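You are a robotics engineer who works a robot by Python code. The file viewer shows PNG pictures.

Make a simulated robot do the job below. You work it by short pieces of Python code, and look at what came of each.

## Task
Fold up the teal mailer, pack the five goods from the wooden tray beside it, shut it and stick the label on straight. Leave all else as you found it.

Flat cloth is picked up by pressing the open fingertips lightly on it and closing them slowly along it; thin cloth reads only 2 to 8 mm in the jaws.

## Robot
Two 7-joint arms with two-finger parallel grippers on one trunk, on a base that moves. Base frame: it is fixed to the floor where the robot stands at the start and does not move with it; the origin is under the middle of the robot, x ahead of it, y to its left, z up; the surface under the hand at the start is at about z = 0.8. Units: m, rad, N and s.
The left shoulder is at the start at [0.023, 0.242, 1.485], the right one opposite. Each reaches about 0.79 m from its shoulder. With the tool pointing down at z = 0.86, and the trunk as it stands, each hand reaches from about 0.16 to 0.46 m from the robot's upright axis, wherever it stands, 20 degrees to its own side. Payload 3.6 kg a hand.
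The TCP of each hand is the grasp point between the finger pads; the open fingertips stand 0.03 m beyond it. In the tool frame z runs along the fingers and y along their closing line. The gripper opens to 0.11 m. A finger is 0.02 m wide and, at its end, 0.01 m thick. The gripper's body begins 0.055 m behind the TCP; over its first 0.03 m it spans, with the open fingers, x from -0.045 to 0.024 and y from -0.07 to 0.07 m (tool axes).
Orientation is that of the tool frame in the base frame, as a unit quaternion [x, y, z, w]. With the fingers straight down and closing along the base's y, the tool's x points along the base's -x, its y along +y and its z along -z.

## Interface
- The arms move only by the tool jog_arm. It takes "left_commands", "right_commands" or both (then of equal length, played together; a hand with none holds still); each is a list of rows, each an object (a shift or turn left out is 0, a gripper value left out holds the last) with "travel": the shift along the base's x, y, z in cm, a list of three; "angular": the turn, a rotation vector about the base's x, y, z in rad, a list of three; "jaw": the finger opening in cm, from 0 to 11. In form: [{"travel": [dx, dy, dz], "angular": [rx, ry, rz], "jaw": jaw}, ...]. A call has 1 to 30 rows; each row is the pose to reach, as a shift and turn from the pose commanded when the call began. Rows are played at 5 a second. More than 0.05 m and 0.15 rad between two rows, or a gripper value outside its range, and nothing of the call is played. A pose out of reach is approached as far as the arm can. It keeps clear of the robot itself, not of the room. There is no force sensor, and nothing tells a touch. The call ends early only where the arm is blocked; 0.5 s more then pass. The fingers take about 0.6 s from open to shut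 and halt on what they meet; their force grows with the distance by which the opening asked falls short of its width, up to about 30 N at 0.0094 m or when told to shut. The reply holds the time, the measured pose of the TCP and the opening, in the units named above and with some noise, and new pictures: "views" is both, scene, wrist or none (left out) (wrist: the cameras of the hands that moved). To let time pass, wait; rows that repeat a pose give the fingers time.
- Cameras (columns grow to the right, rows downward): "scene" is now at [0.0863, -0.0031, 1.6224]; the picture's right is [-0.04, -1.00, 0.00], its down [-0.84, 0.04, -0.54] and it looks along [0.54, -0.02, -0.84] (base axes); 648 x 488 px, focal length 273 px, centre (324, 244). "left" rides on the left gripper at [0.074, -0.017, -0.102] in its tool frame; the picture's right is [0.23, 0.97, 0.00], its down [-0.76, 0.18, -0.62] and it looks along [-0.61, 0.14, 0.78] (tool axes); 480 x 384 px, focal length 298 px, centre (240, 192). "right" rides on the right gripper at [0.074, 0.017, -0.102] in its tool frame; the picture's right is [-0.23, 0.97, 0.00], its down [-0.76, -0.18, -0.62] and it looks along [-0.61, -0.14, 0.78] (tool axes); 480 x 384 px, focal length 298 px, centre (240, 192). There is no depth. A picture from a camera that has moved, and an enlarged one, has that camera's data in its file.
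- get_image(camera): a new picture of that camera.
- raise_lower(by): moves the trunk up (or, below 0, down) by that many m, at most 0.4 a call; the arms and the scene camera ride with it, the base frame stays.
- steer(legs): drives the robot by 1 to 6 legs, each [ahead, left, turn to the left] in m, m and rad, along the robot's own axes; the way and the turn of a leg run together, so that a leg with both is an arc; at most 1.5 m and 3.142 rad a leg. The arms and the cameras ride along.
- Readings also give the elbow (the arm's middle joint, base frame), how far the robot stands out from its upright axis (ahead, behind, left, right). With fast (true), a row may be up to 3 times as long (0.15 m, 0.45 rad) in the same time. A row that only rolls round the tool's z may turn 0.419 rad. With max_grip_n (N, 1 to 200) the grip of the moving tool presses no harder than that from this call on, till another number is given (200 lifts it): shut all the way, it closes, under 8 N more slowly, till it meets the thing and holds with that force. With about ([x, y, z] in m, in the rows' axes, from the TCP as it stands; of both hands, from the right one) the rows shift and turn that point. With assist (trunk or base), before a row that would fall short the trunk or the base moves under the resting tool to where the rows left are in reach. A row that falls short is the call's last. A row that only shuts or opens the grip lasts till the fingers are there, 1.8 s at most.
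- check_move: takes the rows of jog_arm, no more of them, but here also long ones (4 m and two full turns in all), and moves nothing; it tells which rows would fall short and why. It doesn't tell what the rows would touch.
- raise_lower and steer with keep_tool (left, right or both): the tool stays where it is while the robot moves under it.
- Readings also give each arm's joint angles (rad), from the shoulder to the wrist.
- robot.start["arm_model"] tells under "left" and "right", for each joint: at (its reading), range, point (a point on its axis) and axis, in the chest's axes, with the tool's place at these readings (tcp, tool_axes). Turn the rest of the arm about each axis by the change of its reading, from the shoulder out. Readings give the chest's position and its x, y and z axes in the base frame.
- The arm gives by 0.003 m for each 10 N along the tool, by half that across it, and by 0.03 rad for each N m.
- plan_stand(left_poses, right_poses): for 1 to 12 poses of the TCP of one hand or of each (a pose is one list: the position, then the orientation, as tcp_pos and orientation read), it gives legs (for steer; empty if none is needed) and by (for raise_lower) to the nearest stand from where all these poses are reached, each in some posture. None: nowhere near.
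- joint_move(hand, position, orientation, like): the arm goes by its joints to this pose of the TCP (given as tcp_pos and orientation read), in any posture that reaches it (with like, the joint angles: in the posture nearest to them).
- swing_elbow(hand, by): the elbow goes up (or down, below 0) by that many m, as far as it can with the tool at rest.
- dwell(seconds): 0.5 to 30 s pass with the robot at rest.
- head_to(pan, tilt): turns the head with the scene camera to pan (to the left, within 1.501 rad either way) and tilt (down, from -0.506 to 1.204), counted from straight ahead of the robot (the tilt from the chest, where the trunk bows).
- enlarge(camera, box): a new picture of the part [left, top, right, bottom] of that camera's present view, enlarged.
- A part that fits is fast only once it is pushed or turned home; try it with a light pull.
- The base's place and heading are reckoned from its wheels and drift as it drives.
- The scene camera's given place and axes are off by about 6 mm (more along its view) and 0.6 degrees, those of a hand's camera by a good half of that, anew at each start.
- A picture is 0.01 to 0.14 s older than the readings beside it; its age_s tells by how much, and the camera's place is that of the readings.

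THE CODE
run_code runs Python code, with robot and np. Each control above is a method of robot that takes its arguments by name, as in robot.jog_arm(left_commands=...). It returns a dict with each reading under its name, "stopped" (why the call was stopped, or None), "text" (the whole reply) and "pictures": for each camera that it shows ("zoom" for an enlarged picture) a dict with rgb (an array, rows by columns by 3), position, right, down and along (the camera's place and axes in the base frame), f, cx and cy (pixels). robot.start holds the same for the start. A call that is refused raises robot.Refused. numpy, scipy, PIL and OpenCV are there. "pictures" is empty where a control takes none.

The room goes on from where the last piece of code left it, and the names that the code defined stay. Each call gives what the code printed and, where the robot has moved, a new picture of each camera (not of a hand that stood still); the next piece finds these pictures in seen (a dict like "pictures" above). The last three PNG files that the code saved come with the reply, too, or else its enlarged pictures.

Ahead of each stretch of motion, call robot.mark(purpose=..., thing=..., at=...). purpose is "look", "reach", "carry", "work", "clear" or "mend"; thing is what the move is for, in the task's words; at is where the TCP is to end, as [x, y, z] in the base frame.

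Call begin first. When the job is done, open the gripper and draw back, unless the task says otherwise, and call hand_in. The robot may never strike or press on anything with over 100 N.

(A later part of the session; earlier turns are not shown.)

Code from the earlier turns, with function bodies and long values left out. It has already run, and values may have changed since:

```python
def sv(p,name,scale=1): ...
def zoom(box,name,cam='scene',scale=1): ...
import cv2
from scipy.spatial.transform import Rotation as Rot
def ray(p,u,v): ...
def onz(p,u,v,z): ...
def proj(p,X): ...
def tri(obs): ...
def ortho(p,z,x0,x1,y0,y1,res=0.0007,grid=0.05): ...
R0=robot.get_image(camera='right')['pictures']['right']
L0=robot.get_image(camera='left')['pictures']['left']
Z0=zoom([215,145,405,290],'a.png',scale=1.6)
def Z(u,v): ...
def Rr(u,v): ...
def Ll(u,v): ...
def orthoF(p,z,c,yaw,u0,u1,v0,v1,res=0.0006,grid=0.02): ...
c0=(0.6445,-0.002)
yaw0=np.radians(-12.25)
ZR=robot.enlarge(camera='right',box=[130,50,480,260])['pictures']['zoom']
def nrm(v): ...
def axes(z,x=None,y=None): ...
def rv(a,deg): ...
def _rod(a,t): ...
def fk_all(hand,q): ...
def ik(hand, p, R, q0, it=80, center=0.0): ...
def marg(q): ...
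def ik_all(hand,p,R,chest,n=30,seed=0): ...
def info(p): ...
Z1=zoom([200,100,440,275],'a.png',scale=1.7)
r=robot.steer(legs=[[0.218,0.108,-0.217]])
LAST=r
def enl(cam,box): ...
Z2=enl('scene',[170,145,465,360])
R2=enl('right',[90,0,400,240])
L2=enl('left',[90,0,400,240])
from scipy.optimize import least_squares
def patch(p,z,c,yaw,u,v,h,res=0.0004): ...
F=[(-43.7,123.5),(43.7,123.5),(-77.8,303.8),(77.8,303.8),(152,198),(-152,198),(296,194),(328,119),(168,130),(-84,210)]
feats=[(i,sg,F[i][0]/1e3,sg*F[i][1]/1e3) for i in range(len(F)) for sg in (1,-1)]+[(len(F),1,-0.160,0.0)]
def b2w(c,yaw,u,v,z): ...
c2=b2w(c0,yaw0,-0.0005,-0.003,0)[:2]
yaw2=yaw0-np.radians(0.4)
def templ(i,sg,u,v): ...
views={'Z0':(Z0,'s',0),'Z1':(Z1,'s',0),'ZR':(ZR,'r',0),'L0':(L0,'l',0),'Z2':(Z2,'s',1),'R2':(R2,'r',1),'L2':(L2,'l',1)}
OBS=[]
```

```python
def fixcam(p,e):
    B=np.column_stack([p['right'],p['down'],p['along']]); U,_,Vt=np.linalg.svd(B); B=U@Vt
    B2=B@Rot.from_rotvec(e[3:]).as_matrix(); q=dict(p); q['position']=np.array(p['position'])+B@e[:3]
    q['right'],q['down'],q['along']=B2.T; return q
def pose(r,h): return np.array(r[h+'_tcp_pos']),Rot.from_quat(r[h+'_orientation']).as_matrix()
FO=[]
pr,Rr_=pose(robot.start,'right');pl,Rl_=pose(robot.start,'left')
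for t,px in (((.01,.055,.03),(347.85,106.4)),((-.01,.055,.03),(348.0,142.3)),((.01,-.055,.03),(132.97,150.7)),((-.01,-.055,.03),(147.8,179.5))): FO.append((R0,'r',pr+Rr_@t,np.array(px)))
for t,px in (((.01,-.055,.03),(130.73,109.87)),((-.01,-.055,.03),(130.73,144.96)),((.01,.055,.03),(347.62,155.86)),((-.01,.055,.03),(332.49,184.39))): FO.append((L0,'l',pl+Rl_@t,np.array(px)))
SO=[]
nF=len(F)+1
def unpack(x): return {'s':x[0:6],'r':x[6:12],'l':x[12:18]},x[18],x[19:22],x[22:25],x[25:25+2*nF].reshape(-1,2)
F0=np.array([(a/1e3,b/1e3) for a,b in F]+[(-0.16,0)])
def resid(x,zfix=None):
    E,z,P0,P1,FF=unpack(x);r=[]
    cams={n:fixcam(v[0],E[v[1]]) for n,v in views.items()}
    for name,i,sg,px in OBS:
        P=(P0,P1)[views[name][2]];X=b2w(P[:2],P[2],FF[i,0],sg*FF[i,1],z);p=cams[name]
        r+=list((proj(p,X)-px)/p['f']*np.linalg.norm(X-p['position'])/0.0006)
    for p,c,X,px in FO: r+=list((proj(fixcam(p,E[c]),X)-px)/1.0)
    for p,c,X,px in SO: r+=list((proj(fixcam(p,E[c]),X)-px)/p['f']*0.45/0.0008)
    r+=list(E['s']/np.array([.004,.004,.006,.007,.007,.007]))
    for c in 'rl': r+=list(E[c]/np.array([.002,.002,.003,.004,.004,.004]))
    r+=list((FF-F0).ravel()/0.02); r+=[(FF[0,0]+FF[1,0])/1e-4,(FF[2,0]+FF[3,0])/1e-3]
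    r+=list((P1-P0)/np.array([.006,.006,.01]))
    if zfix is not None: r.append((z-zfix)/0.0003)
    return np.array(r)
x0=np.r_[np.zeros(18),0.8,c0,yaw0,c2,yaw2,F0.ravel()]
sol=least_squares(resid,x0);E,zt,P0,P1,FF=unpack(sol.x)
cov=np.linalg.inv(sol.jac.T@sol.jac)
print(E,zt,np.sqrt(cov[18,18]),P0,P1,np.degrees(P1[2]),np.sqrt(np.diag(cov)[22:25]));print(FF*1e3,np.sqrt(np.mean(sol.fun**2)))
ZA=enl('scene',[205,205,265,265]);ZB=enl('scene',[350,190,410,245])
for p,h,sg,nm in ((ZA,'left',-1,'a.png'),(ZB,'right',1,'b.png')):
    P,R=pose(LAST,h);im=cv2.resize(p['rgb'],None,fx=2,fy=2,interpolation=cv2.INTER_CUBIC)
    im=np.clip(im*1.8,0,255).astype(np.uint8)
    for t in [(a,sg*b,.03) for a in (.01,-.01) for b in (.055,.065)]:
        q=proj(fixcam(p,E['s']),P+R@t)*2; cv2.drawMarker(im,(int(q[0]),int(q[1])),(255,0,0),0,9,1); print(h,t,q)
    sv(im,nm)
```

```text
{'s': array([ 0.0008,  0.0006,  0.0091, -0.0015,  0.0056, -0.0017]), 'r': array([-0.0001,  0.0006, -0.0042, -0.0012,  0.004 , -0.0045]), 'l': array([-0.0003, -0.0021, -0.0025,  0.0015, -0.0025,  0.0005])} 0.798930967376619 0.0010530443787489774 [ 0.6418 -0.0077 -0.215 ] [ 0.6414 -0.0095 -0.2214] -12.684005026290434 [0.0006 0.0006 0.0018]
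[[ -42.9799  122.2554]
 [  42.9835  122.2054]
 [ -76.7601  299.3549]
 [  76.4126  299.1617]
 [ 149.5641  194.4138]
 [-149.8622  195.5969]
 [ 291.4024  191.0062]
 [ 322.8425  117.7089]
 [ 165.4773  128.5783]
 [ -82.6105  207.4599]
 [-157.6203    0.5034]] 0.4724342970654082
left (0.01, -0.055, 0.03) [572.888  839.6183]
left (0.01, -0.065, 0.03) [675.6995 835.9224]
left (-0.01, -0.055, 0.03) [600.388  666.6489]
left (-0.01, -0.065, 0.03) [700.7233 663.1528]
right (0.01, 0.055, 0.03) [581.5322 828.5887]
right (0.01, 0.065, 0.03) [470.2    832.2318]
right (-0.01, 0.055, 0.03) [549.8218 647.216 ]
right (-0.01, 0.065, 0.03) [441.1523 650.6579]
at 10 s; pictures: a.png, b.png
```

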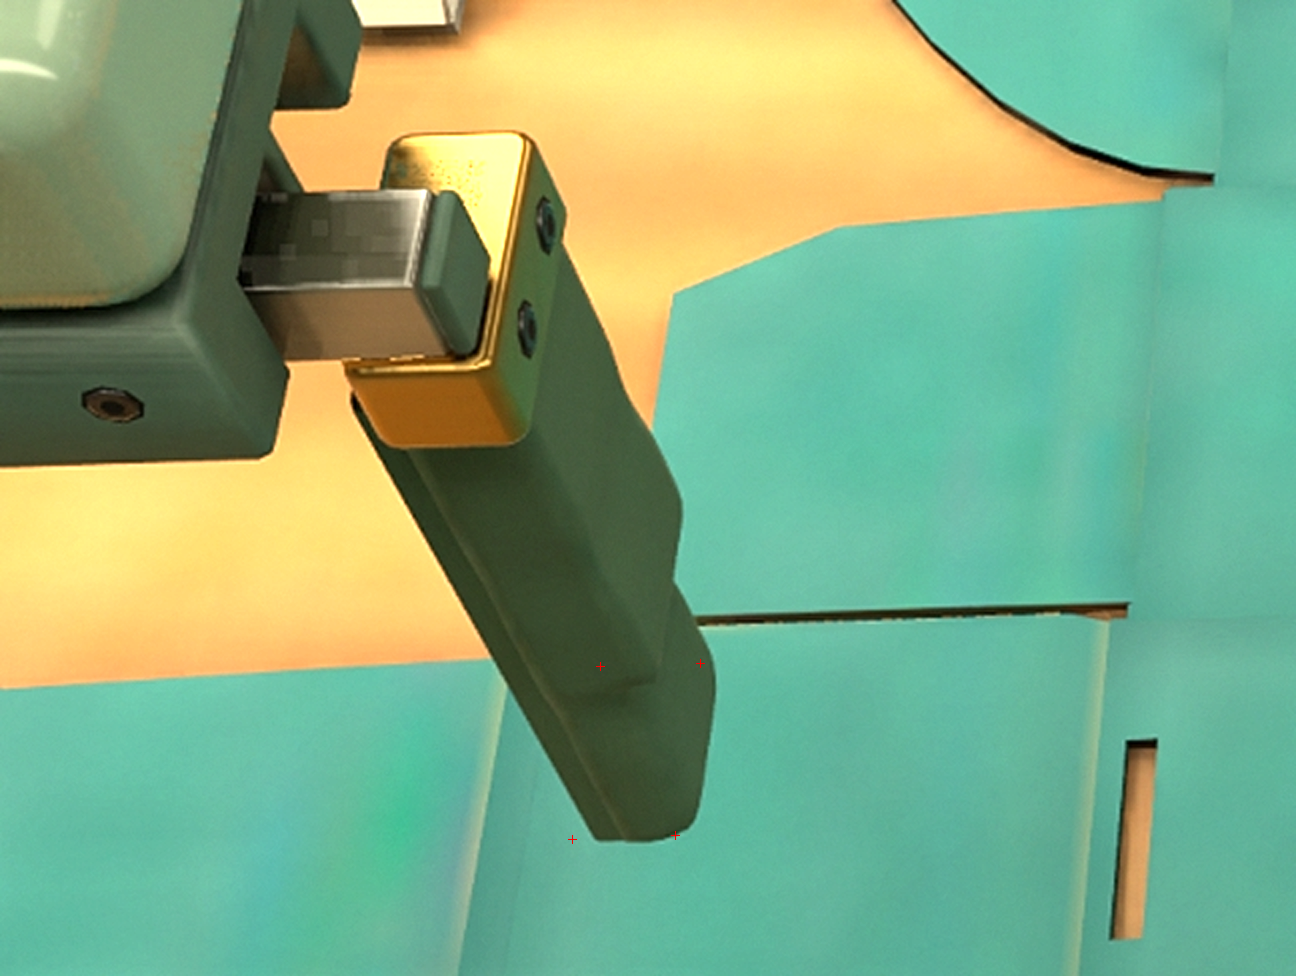

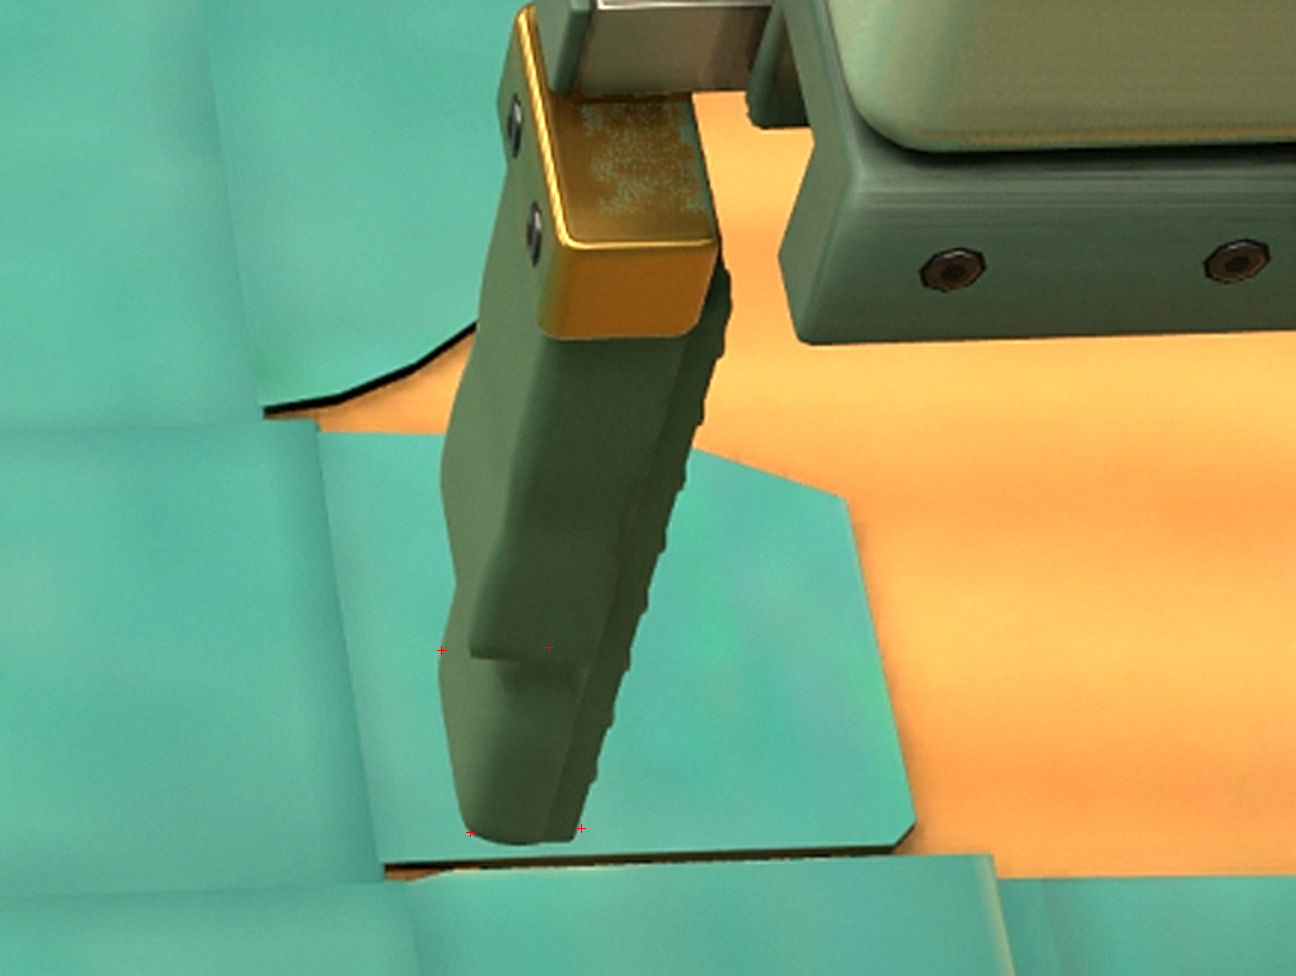

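```python
P,R=pose(LAST,'left');SO.append((ZA,'s',P+R@[.01,-.055,.03],np.array([594,841])/2))
P,R=pose(LAST,'right');SO.append((ZB,'s',P+R@[.01,.055,.03],np.array([574,842])/2))
sol=least_squares(resid,sol.x);E,zt,P0,P1,FF=unpack(sol.x);print(E,zt,P1,FF[:4]*1e3)
ECAM={'scene':E['s'],'right':E['r'],'left':E['l']}
def cam(name,box=None):
    p=robot.get_image(camera=name)['pictures'][name] if box is None else enl(name,box)
    return fixcam(p,ECAM[name])
# working frame W (mm): u ahead, v left, w up from the table, at the blank's first place
WO=np.array([P1[0],P1[1],zt-0.0018]);WR=rv([0,0,1],np.degrees(P1[2]))
def w2b(x): return WO+np.asarray(x,float)@WR.T/1e3
def b2W(X): return (np.asarray(X)-WO)@WR*1e3
def mir(poly): return [(a,-b) for a,b in poly]
PAN={'base':(None,None,None,[(-82,-128.5),(82,-128.5),(82,128.5),(-82,128.5)]),
'F':('base',(-82,0),(0,1),[(-82,125),(-164.5,125),(-164.5,11),(-157,7),(-154,0),(-157,-7),(-164.5,-11),(-164.5,-125),(-82,-125)]),
'B':('base',(82,0),(0,-1),[(82,125),(164.5,125),(164.5,-125),(82,-125)]),
'lid':('B',(164.5,0),(0,-1),[(164.5,117.5),(324,117.5),(324,-117.5),(164.5,-117.5)]),
'T':('lid',(324,0),(0,-1),[(324,112.5),(385,112.5),(396,108),(400.5,96),(400.5,-96),(396,-108),(385,-112.5),(324,-112.5)])}
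for sname,sg in (('L',1),('R',-1)):
    m=lambda P_:[(a,sg*b) for a,b in P_]
    ear=[(84.5,125),(85,197),(89,202),(147,202),(159,178),(162.5,125)]
    PAN['eB'+sname]=('B',(0,sg*125),(sg,0),m(ear))
    PAN['eF'+sname]=('F',(0,sg*125),(sg,0),m([(-a,b) for a,b in ear]))
    PAN['o'+sname]=('base',(0,sg*128.5),(sg,0),m([(-83,128.5),(83,128.5),(83,211.4),(-83,211.4)]))
    PAN['s'+sname]=('o'+sname,(0,sg*211.4),(sg,0),m([(-79.5,211.4),(79.5,211.4),(79.5,218.8),(-79.5,218.8)]))
    PAN['i'+sname]=('s'+sname,(0,sg*218.8),(sg,0),m([(-79.5,218.8),(79.5,218.8),(76.5,299.3),(58,299.3),(56,302.5),(30,302.5),(28,299.3),(-28,299.3),(-30,302.5),(-56,302.5),(-58,299.3),(-76.5,299.3)]))
    PAN['d'+sname]=('lid',(0,sg*116.5),(sg,0),m([(167,116.5),(168,128),(175,143),(190,159),(210,175),(234,191),(292,191),(316,116.5)]))
def panT(name,A):
    # pose (R,t in W) of a panel; A holds fold angles in degrees and the box pose u,v,yaw
    par,pt,ax,_=PAN[name]
    if par is None: return rv([0,0,1],A.get('yaw',0)),np.array([A.get('u',0),A.get('v',0),A.get('w',0)],float)
    R,t=panT(par,A); Ri=rv([ax[0],ax[1],0],A.get(name,0)); c=np.array([pt[0],pt[1],0.9])
    return R@Ri,R@(c-Ri@c)+t
def pp(name,A,uv,h=0.9):
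    R,t=panT(name,A); uv=np.atleast_2d(np.array(uv,float)); X=np.c_[uv,np.full(len(uv),h)]@R.T+t
    return X[0] if len(X)==1 else X
def overlay(p,A,name='a.png',scale=1.7,only=None,gain=1.0,pts=()):
    im=cv2.resize(p['rgb'],None,fx=scale,fy=scale,interpolation=cv2.INTER_CUBIC)
    im=np.clip(im*gain,0,255).astype(np.uint8)
    for k in (PAN if only is None else only):
        X=w2b(pp(k,A,PAN[k][3]))
        if ((X-p['position'])@p['along']).min()<0.02: continue
        cv2.polylines(im,[np.round((proj(p,X)*scale-0.5)*16).astype(np.int32)],True,(255,60,255),1,cv2.LINE_AA,4)
    for x in pts:
        q=proj(p,w2b(x))*scale; cv2.drawMarker(im,(int(q[0]),int(q[1])),(255,255,0),0,9,1)
    sv(im,name)
overlay(fixcam(Z2,ECAM['scene']),{},'a.png');overlay(fixcam(R2,ECAM['right']),{},'b.png',2);overlay(fixcam(L2,ECAM['left']),{},'c.png',2)
print(b2W(LAST['chest position']),b2W(LAST['left_tcp_pos']),b2W(LAST['right_tcp_pos']))
```

```text
{'s': array([ 0.0005,  0.0002,  0.0082, -0.0015,  0.0055, -0.0021]), 'r': array([-0.0002,  0.0005, -0.0045, -0.0027,  0.005 , -0.0044]), 'l': array([-0.0005, -0.0022, -0.0028,  0.    , -0.0012,  0.0007])} 0.7995530342952861 [ 0.6415 -0.0093 -0.221 ] [[-42.9922 122.3452]
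 [ 42.9956 122.2819]
 [-76.7649 299.4446]
 [ 76.4392 299.2783]]
[-387.123     0.3306  447.147 ] [-56.1965 189.7674 224.247 ] [ -41.2639 -153.1987  244.847 ]
at 10 s; pictures: a.png, b.png, c.png
```

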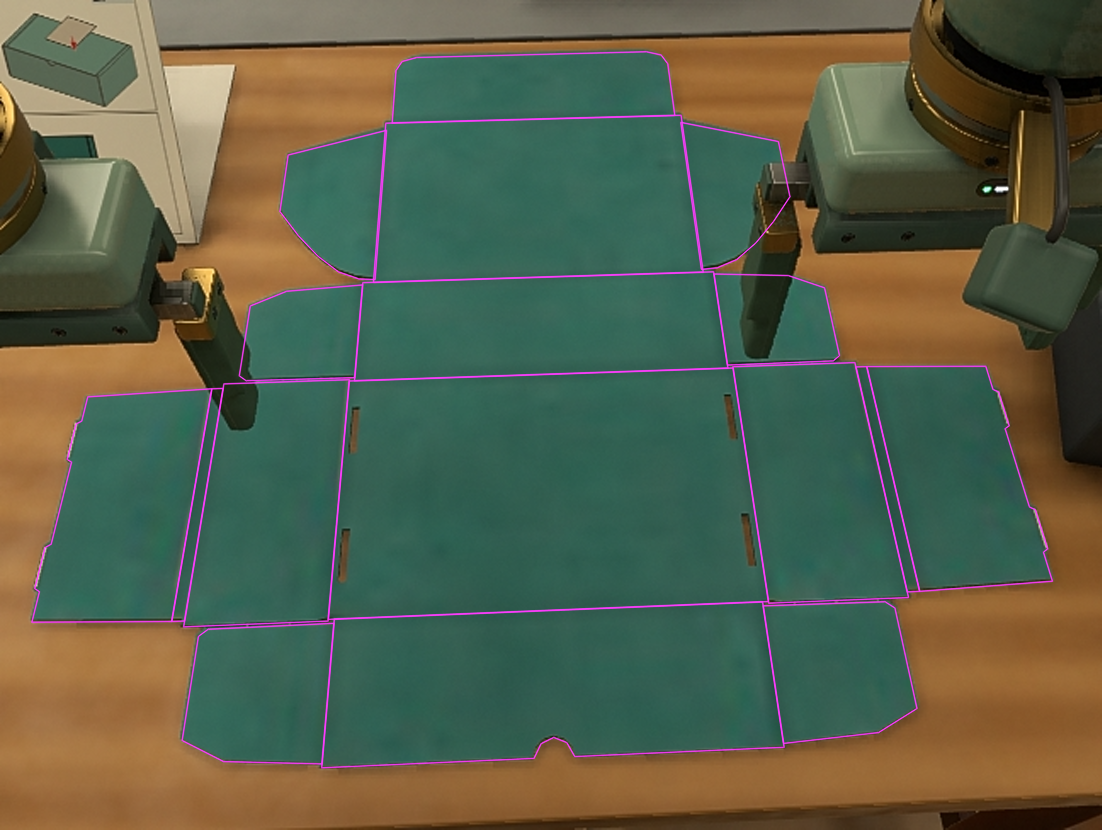

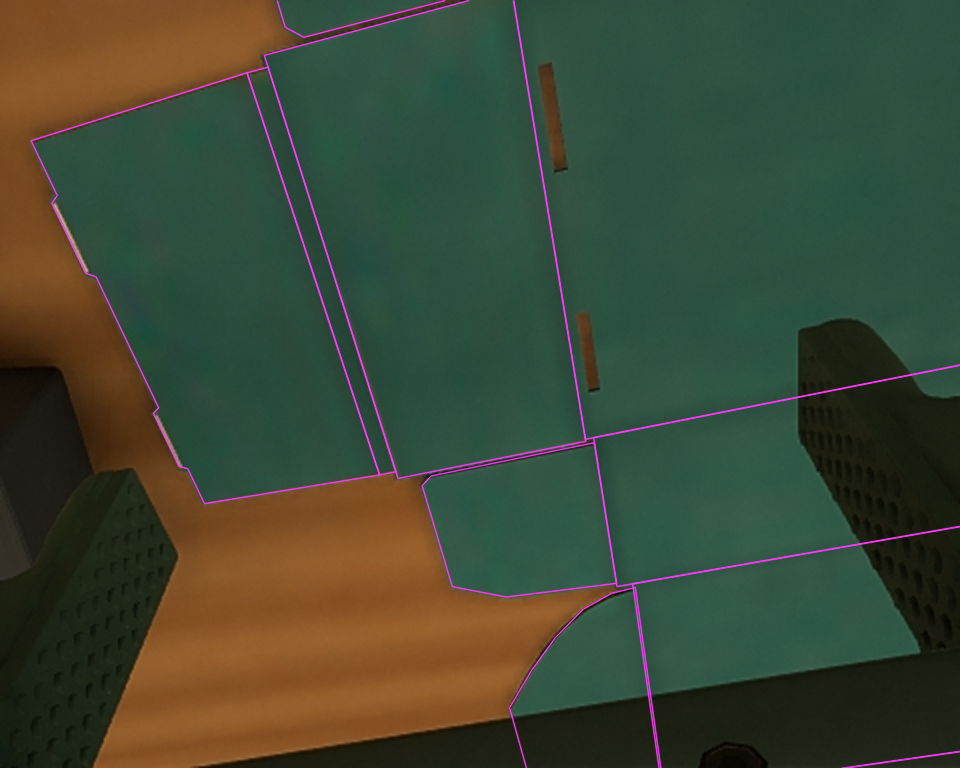

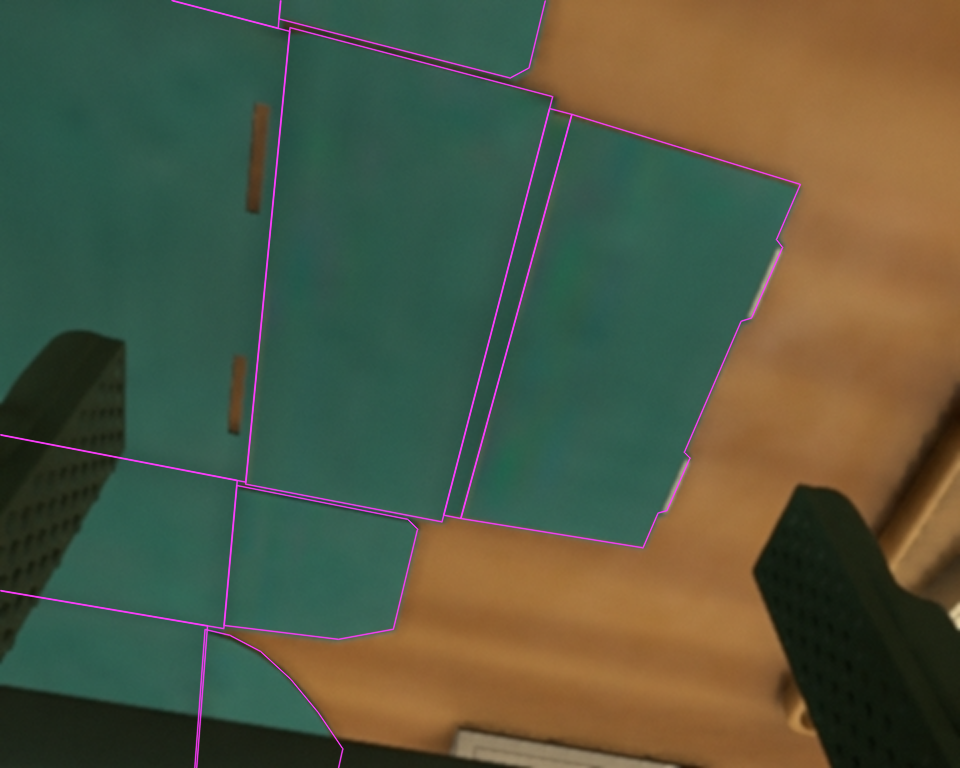

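```python
from scipy.spatial.transform import Slerp
from scipy.spatial import cKDTree
from matplotlib.path import Path as MPath
```

```text
Traceback (most recent call last):
  File "code19", line 3, in <module>
    from matplotlib.path import Path as MPath
ModuleNotFoundError: No module named 'matplotlib'
at 10 s; pictures: none, as the robot has not moved
```

```python
HS=('left','right')
def meas(h,r=None):
    r=r or LAST; p,R=pose(r,h); return (b2W(p),WR.T@R,r[h+'_gripper_width']*1e3)
CMD={h:(meas(h)[0],meas(h)[1],110.) for h in HS}
def at(x,R,jaw,t=(0,0,0)):
    # pose whose tool point t (mm) lies at x
    return (np.array(x,float)-R@np.array(t,float),R,float(jaw))
def sh(P,d=(0,0,0),jaw=None): return (P[0]+np.array(d,float),P[1],P[2] if jaw is None else float(jaw))
def lerp(a,b,s):
    w=Rot.from_matrix(b[1]@a[1].T).as_rotvec()
    return (a[0]+(b[0]-a[0])*s,Rot.from_rotvec(w*s).as_matrix()@a[1],a[2]+(b[2]-a[2])*s)
def ang(a,b): return np.linalg.norm(Rot.from_matrix(b[1]@a[1].T).as_rotvec())
def path(wps,mm=40,rad=0.13,n=None,blend=0.3):
    # rows along the waypoints (first one is the start), corners rounded
    L=np.array([max(np.linalg.norm(b[0]-a[0])/mm,ang(a,b)/rad,abs(a[2]-b[2])/45,1e-3) for a,b in zip(wps,wps[1:])]);S=np.r_[0,np.cumsum(L)]
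    n=n or max(1,int(np.ceil(S[-1]-1e-6)))
    def raw(s):
        i=min(np.searchsorted(S,s,side='right')-1,len(L)-1); return lerp(wps[i],wps[i+1],(s-S[i])/L[i])
    def f(s):
        for i in range(1,len(L)):
            d=min(blend*L[i-1],blend*L[i],1.5)
            if abs(s-S[i])<d:
                t=(s-S[i]+d)/(2*d); return lerp(lerp(raw(S[i]-d),wps[i],t),lerp(wps[i],raw(S[i]+d),t),t)
        return raw(s)
    return [f(S[-1]*k/n) for k in range(1,n)]+[wps[-1]]
def rows_of(h,ps,base=None):
    b=base or CMD[h]
    return [{'travel':[float(x) for x in WR@(p[0]-b[0])/10],'angular':[float(x) for x in WR@Rot.from_matrix(p[1]@b[1].T).as_rotvec()],'jaw':float(np.clip(p[2]/10,0,11))} for p in ps]
def pad(l,r):
    n=max(len(l or []),len(r or []))
    f=lambda x:(list(x)+[x[-1]]*(n-len(x))) if x else None
    return f(l),f(r),n
def status():
    for h in HS:
        m=meas(h);c=CMD[h]
        print(h,'tcp',m[0].round(1),'err',(m[0]-c[0]).round(2),'rot',np.degrees(Rot.from_matrix(m[1]@c[1].T).as_rotvec()).round(2),'jaw %.1f/%.1f'%(m[2],c[2]),'q',np.round(LAST[h+'_joint angles'],2),'elb',b2W(LAST[h+'_elbow']).round())
def check(l=None,r=None):
    l,r,n=pad(l,r);idx=list(range(n)) if n<=30 else list(np.round(np.linspace(0,n-1,30)).astype(int));kw={}
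    if l: kw['left_commands']=rows_of('left',[l[i] for i in idx])
    if r: kw['right_commands']=rows_of('right',[r[i] for i in idx])
    t=robot.check_move(**kw)['text'];print('check',n,'rows:',t);return t
def play(l=None,r=None,quiet=False,**kw):
    global LAST
    l,r,n=pad(l,r);k=int(np.ceil(n/30));m=int(np.ceil(n/k));ok=True
    for i in range(0,n,m):
        a=dict(kw)
        if l: a['left_commands']=rows_of('left',l[i:i+m])
        if r: a['right_commands']=rows_of('right',r[i:i+m])
        LAST=robot.jog_arm(**a)
        extra=[x for x in LAST['text'].split('\n') if x.split(':')[0] not in LAST]
        bad=LAST['stopped'] or any('reach' in x or 'short' in x or 'block' in x for x in extra)
        if extra or LAST['stopped']: print('!!',LAST['stopped'],extra)
        for h,x in (('left',l),('right',r)):
            if x: CMD[h]=x[i:i+m][-1]
        if bad:
            status()
            for h,x in (('left',l),('right',r)):
                if x: CMD[h]=meas(h)[:2]+(CMD[h][2],)
            ok=False;break
    if ok and not quiet: status()
    return ok
def mark(purpose,thing,P): robot.mark(purpose=purpose,thing=thing,at=[float(x) for x in w2b(P[0])])
def boxpts(lo,hi,d=4):
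    g=[np.linspace(a,b,max(2,int((b-a)/d)+1)) for a,b in zip(lo,hi)];X=np.stack(np.meshgrid(*g,indexing='ij'),-1).reshape(-1,3)
    return X[((np.abs(X-lo)<1e-6)|(np.abs(X-hi)<1e-6)).any(1)]
_rng=np.random.default_rng(0);_sp=_rng.normal(size=(900,3));_sp/=np.linalg.norm(_sp,axis=1)[:,None]
_FING=np.vstack([boxpts((-10,0,8),(10,10,30),3),boxpts((-11,0,-50),(11,16,8)),boxpts((-15,0,-72),(15,20,-50))])
_BODY=np.vstack([boxpts((-45,-70,-112),(24,70,-55),6)])
_WR=np.vstack([_sp*62+[0,0,-190],_sp[:400]*[46,46,30]+[0,0,-125]])
def gparts(h,P):
    cy=-19 if h=='left' else 19
    D={'f+':_FING+[0,P[2]/2,0],'f-':_FING*[1,-1,1]-[0,P[2]/2,0],'body':_BODY,'cam':np.vstack([boxpts((62,cy-20,-130),(101,cy+20,-92),6),boxpts((30,cy-14,-130),(70,cy+4,-115),6)]),'wrist':_WR}
    return {k:v@P[1].T+P[0] for k,v in D.items()}
def polyd(X2,poly):
    poly=np.array(poly,float);a=poly;b=np.roll(poly,-1,0);d=b-a
    t=np.clip(((X2[:,None]-a)*d).sum(-1)/(d*d).sum(-1),0,1);dist=np.linalg.norm(X2[:,None]-a-t[...,None]*d,axis=-1).min(1)
    c=((a[:,1]>X2[:,None,1])!=(b[:,1]>X2[:,None,1]))&(X2[:,None,0]<a[:,0]+(X2[:,None,1]-a[:,1])*d[:,0]/np.where(d[:,1]==0,1e-9,d[:,1]))
    return np.where(c.sum(1)%2==1,0,dist)
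OBST={}
def clear(h,P,A,other=None,th=8,skip=()):
    out={};G=gparts(h,P)
    for k in PAN:
        if k in skip: continue
        R,t=panT(k,A)
        for g,X in G.items():
            Y=(X-t)@R;m=np.abs(Y[:,2]-0.9)<th+1
            if m.any():
                d=np.hypot(polyd(Y[m,:2],PAN[k][3]),Y[m,2]-0.9).min()-0.9
                if d<th: out[g+'|'+k]=round(float(d),1)
    for g,X in G.items():
        m=X[:,0]>-200
        if m.any() and X[m,2].min()<th: out[g+'|table']=round(float(X[m,2].min()),1)
        for k,(c,Rb,hs) in OBST.items():
            Y=np.abs((X-c)@Rb)-hs;d=(np.linalg.norm(np.maximum(Y,0),axis=1)+np.minimum(Y.max(1),0)).min()
            if d<th: out[g+'|'+k]=round(float(d),1)
    if other is not None:
        O=gparts('left' if h=='right' else 'right',other)
        for g2,X2 in O.items():
            T=cKDTree(X2)
            for g,X in G.items():
                d=T.query(X,distance_upper_bound=25)[0].min()
                if d<25: out[g+'|other '+g2]=round(float(d),1)
    return out
def tiltR(sg,al):
    # tool leaning out to its own side (sg=+1 left) by al degrees, closing along u, camera up
    a=np.radians(al);return axes([0,-sg*np.sin(a),-np.cos(a)],x=[0,-sg*np.cos(a),np.sin(a)])
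Rhold=tiltR(-1,52)
HOLD=at([45,5,1.8],Rhold,50,(-10,0,30))
RL0=axes([0,0,-1],x=[0,1,0]);print(RL0)
def frontpose(th,rho,rad=82.5,jaw=100,v=30,dz=0,lean=0):
    R=rv([1,0,0],-lean)@rv([0,1,0],-rho)@RL0;t=np.radians(th)
    return at([-82-rad*np.cos(t),v,rad*np.sin(t)+dz],R,jaw,(0,-jaw/2,30))
PL=frontpose(0,2,rad=89,dz=0.35);print(PL,PL[0]+PL[1]@[0,50,30])
l=path([CMD['left'],sh(PL,(0,20,70)),sh(PL,(0,0,6))]);r=path([CMD['right'],sh(HOLD,(0,-30,60)),sh(HOLD,(0,0,5))],n=len(l))
check(l,r)
for a,b in list(zip(l,r))[-6:]: print(clear('left',a,{},b),clear('right',b,{}))
for th,rho,rad,jaw in ((20,15,82,100),(45,30,78,90),(90,20,65,40),(125,5,65,30)):
    P=frontpose(th,rho,rad,jaw);print(th,clear('left',P,{'F':th},HOLD),clear('right',HOLD,{'F':th}))
```

```text
[[ 0.  1.  0.]
 [ 1. -0.  0.]
 [ 0.  0. -1.]]
(array([-122.0774,   30.    ,   32.0767]), array([[ 0.    ,  0.9994,  0.0349],
       [ 1.    ,  0.    ,  0.    ],
       [ 0.    ,  0.0349, -0.9994]]), 100.0) [-71.0609  30.       3.8399]
check 14 rows: every row is in reach
{} {}
{} {}
{} {}
{} {}
{} {}
{'f-|F': 7.6, 'f-|table': 6.0} {'f+|base': 5.0, 'f-|base': 5.0, 'f+|B': 5.3, 'f+|table': 6.8, 'f-|table': 6.8}
20 {'f-|F': -0.1} {'f+|base': 0.0, 'f-|base': 0.0, 'f+|B': 1.3, 'f+|table': 1.8, 'f-|table': 1.8}
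45 {'f-|F': -0.7} {'f+|base': 0.0, 'f-|base': 0.0, 'f+|B': 1.3, 'f+|table': 1.8, 'f-|table': 1.8}
90 {'f-|F': -0.9} {'f+|base': 0.0, 'f-|base': 0.0, 'f+|B': 1.3, 'f+|table': 1.8, 'f-|table': 1.8}
125 {'f-|F': -0.4, 'body|other cam': 15.3} {'f+|base': 0.0, 'f-|base': 0.0, 'f+|B': 1.3, 'f+|table': 1.8, 'f-|table': 1.8}
at 10 s; pictures: scene
```

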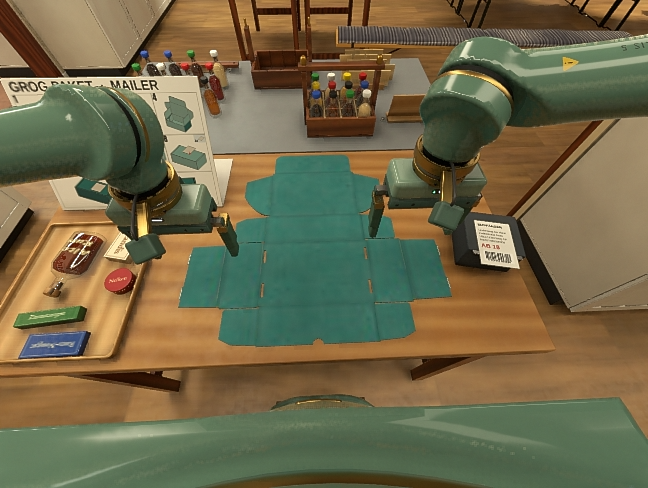

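```python
TR2=cam('scene',[0,210,170,370]);LB2=cam('scene',[435,200,545,285]);LBr=cam('right',[0,105,140,235]);TRl=cam('left',[360,90,480,260])
sv(TR2,'a.png',1.7);sv(LB2,'b.png',1.7);sv(LBr,'c.png',2)
```

```text
at 10 s; pictures: a.png, b.png, c.png
```

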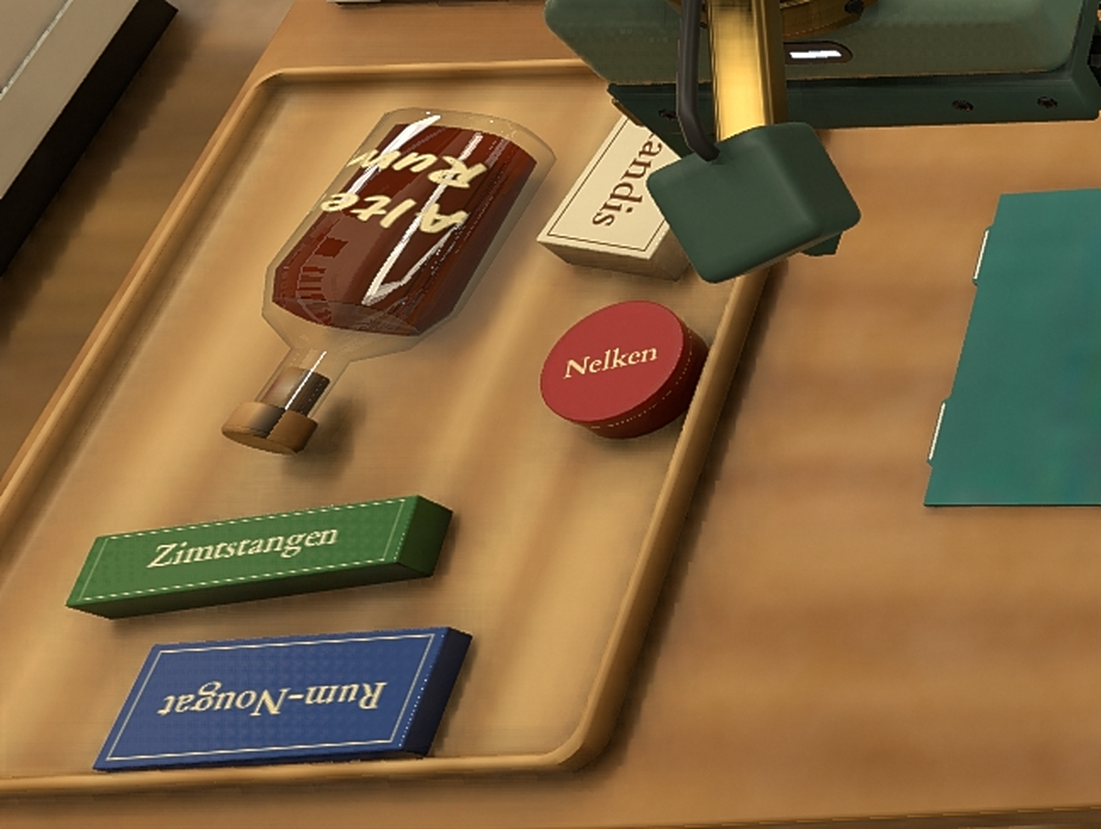

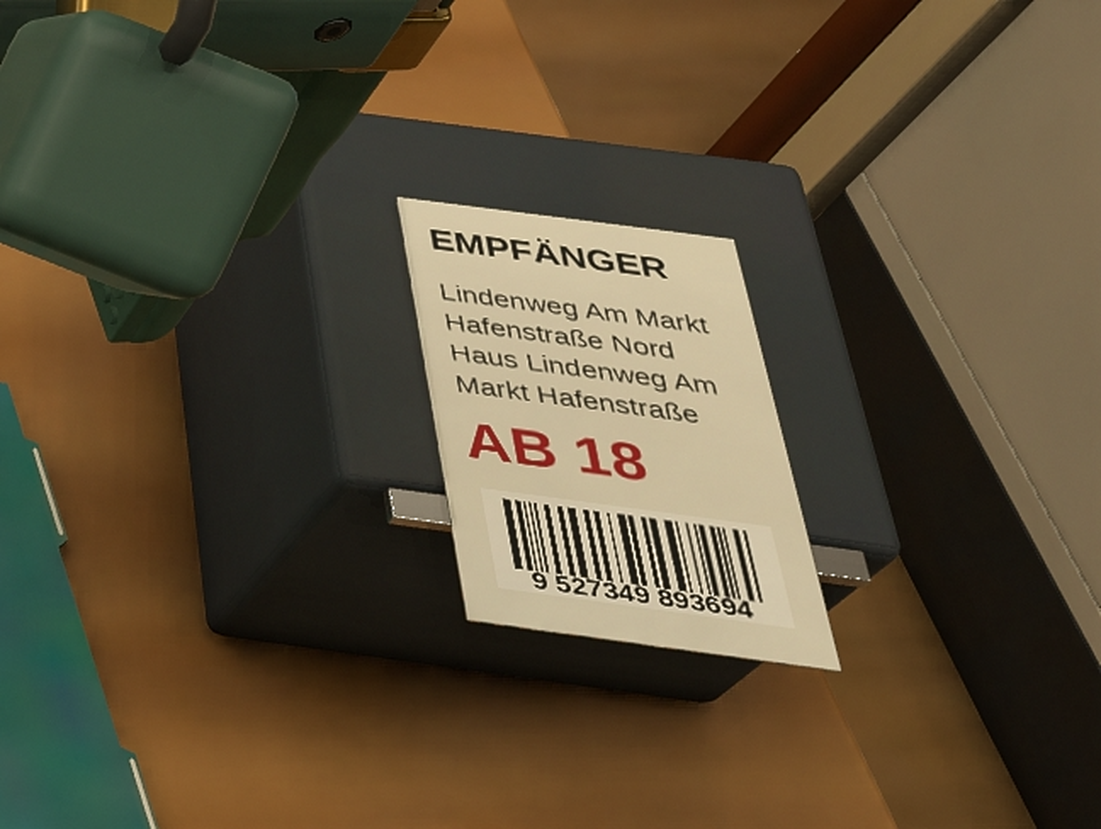

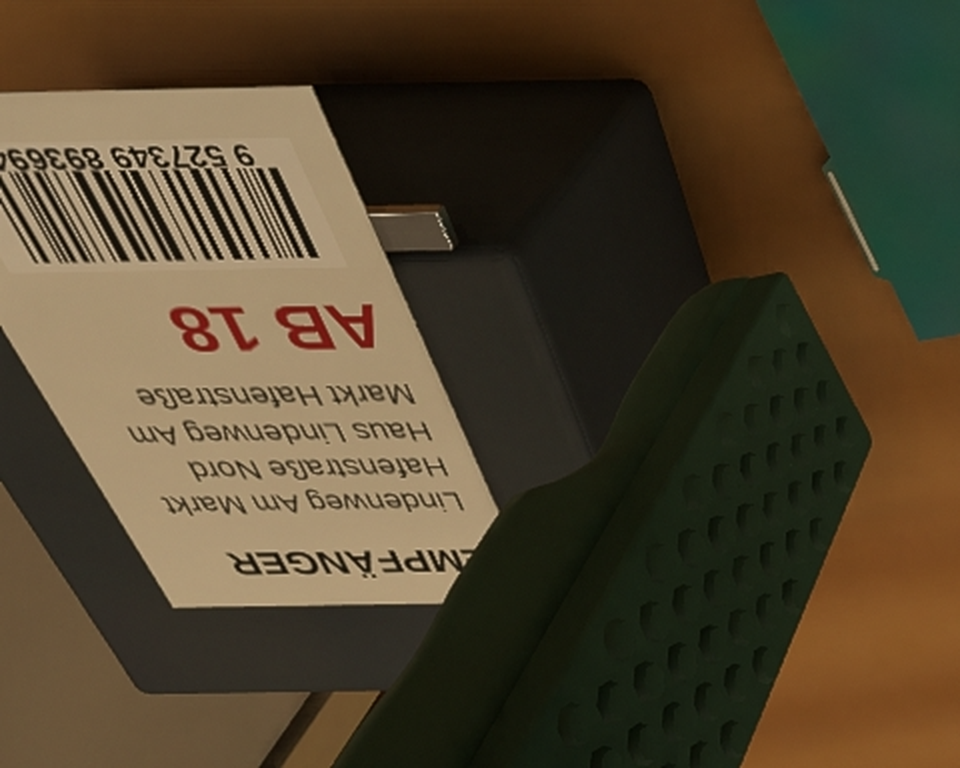

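```python
def triW(*obs):
    X,e=tri([(p,u/s,v/s) for p,u,v,s in obs]);return b2W(X).round(1),np.round(np.array(e)*1e3,1)
def onW(p,u,v,s,w=0): return b2W(onz(p,u/s,v/s,WO[2]+w/1e3)).round(1)
print('label near-left',triW((LB2,467,619,1.7),(LBr,313,85,2)))
print('label far-right',triW((LB2,734,239,1.7),(LBr,173,607,2)))
print('bar left',triW((LB2,387,489,1.7),(LBr,456,250,2)))
print('disp foot',onW(LB2,208,632,1.7),onW(LB2,712,703,1.7),onW(LBr,647,81,2))
hz=triW((LB2,734,239,1.7),(LBr,173,607,2))[0][2]
print([onW(LB2,u,v,1.7,hz) for u,v in ((397,197),(734,239),(840,670),(467,619),(798,168),(900,553),(340,482))])
HOLD=at([42,5,1.8],Rhold,50,(-10,0,30))
l=path([CMD['left'],sh(PL,(0,20,70)),sh(PL,(0,0,4))]);r=path([CMD['right'],sh(HOLD,(0,-30,60)),sh(HOLD,(0,0,4))],n=len(l))
mark('reach','teal mailer: front wall and base',PL)
play(l,r,max_grip_n=3)
```

```text
label near-left (array([ -35.5, -341.5,   78.5]), array([0.4, 0.4]))
label far-right (array([  62.1, -441.6,   75.6]), array([0.4, 0.4]))
bar left (array([  -1.1, -337.9,   75.1]), array([0.2, 0.2]))
disp foot [   3.8 -331.     0. ] [ -20.3 -446.8    0. ] [   3.  -330.8    0. ]
[array([  77.9, -367.2,   75.6]), array([  62.6, -441.9,   75.6]), array([ -49.1, -418.5,   75.6]), array([ -33.8, -344. ,   75.6]), array([  82.6, -465.7,   75.6]), array([ -21.7, -443.7,   75.6]), array([   0.9, -328. ,   75.6])]
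left tcp [-123.    29.2   36.4] err [-0.96 -0.79  0.37] rot [-0.  -0.2 -0. ] jaw 99.7/100.0 q [ 0.96  0.34 -1.61  1.95  1.43 -1.92  0.67] elb [-135.  317.  241.]
right tcp [ 44.1 -12.   31.6] err [ 2.06  0.52 -0.5 ] rot [ 0.07 -0.01 -0.08] jaw 52.0/50.0 q [ 0.94  0.47 -1.4   1.32 -1.47  0.8  -1.45] elb [-144. -356.  255.]
at 14 s; pictures: scene, right, left
```

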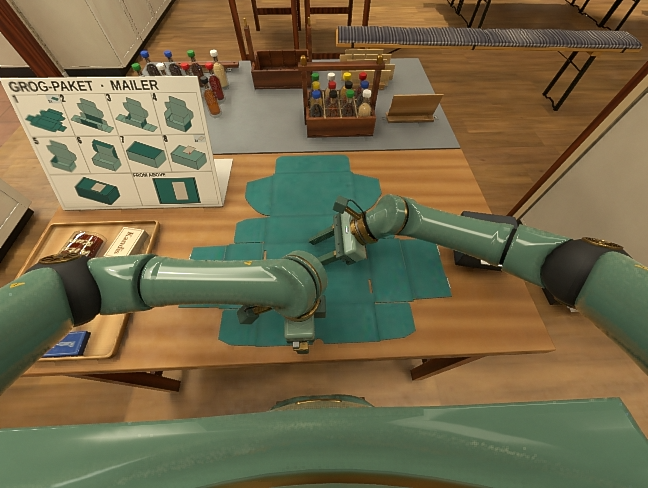

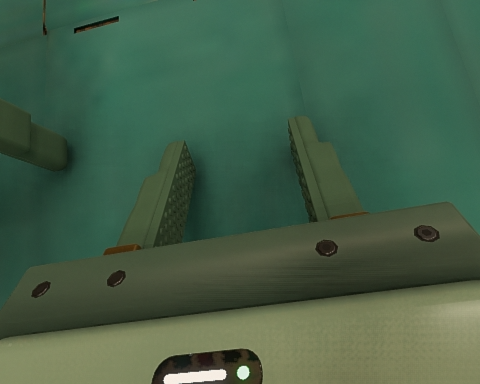

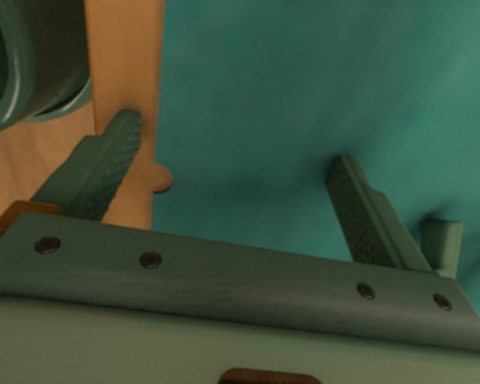

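```python
OBST['disp']=(np.array([41,-397,38.]),rv([0,0,1],-11.6),np.array([54,60,38.]))
OBST['label']=(np.array([14,-393,77.]),rv([0,0,1],-11.6),np.array([58,39,2.]))
OBST['card']=(np.array([300,440,150.]),np.eye(3),np.array([95,200,150.]))
OBST['tray']=(np.array([0,540,20.]),np.eye(3),np.array([180,150,20.]))
print(robot.get_image(camera='left')['text'])
L3=cam('left',[90,90,250,230]);R3=cam('right',[20,0,180,128])
overlay(L3,{},'a.png',2);overlay(R3,{},'b.png',2,pts=[(43,122.3,1.8),(-43,122.3,1.8)])
```

```text
taken
at 14 s; pictures: a.png, b.png
```

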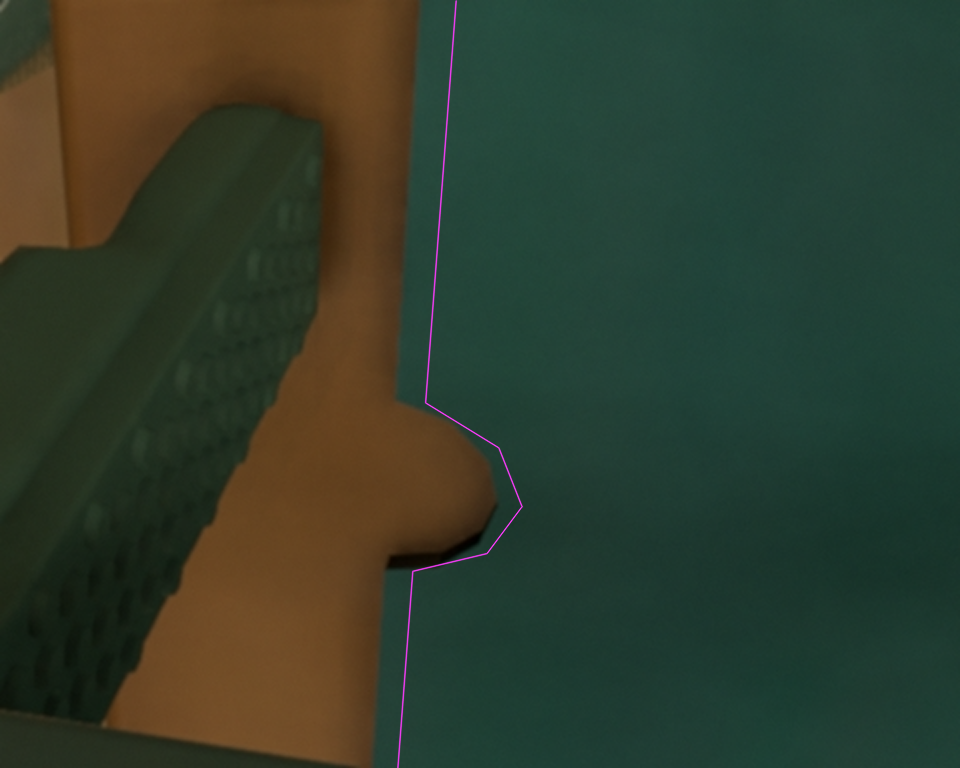

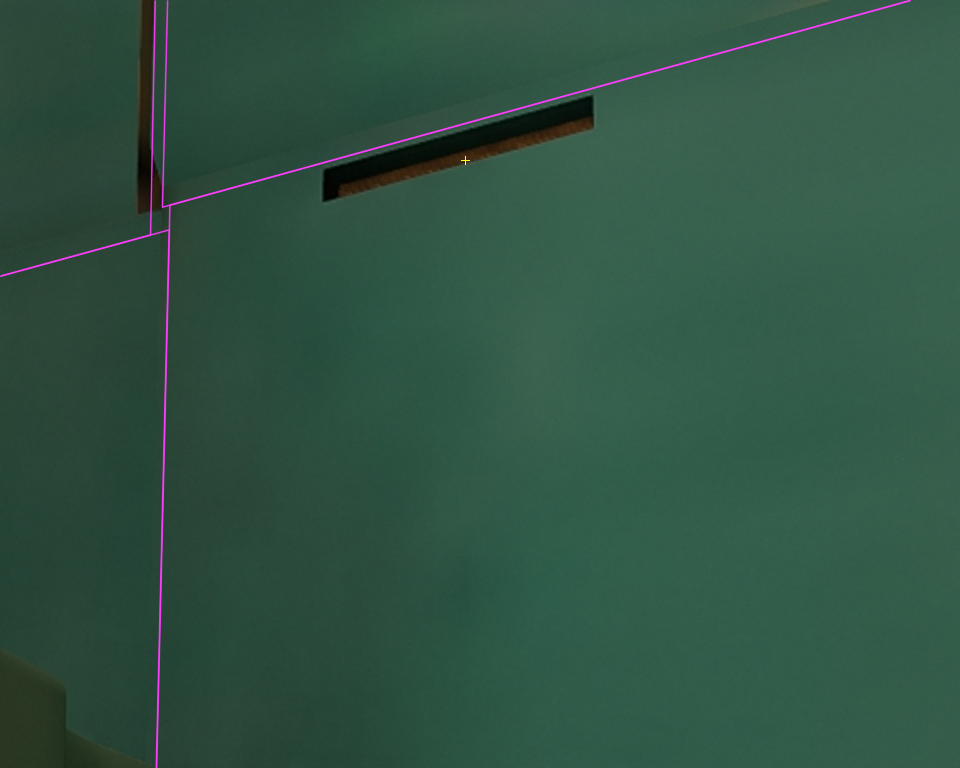

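```python
def tips(h,P=None):
    P=P or meas(h); return [P[0]+P[1]@[a,s*P[2]/2,30] for s in (1,-1) for a in (10,-10)]
L3=cam('left',[90,70,400,240]);R3=cam('right',[20,0,340,200])
overlay(L3,{},'a.png',2.4,pts=tips('left')+tips('right'),gain=1.5);overlay(R3,{},'b.png',2.4,pts=tips('left')+tips('right'),gain=1.5)
S3=cam('scene',[250,210,400,370]);overlay(S3,{},'c.png',2,pts=tips('left')+tips('right'))
print(tips('left'),tips('right'));print(LAST['text'])
```

```text
[array([-72.0671,  39.213 ,   8.3829]), array([-72.0678,  19.213 ,   8.3831]), array([-171.6936,   39.2164,    4.5551]), array([-171.6943,   19.2164,    4.5552])] [array([70.1008, 17.8077, 21.0995]), array([70.0852,  5.5148,  5.3234]), array([18.1009, 17.8837, 21.0917]), array([18.0853,  5.5908,  5.3156])]
time: 14.3
left_tcp_pos: [0.5279, 0.0462, 0.8342]
left_orientation: [0.781, 0.625, 0.012, 0.015]
left_gripper_width: 0.0997
left_joint angles: [0.962, 0.337, -1.607, 1.951, 1.428, -1.915, 0.674]
left_elbow: [0.5794, 0.3293, 1.0389]
right_tcp_pos: [0.6819, -0.0306, 0.8294]
right_orientation: [0.702, 0.561, 0.343, -0.274]
right_gripper_width: 0.052
right_joint angles: [0.942, 0.469, -1.398, 1.316, -1.468, 0.798, -1.45]
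right_elbow: [0.4228, -0.3248, 1.0531]
left joints allow a turn about the tool's z of: [3.665, -2.793]
right joints allow a turn about the tool's z of: [5.585, -1.571]
trunk travel left (down, up): [-0.357, 0.406]
robot x, y, heading: [0.2319, 0.0854, -0.222]
stands out: [0.521, 0.308, 0.37, 0.429]
chest position: [0.2641, 0.0757, 1.2449]
chest axes: [[0.9706, -0.2183, -0.1013], [0.2194, 0.9756, 0.0001], [0.0988, -0.0223, 0.9949]]
head pan, tilt: [-0.042, 1.005]
at 14 s; pictures: a.png, b.png, c.png
```

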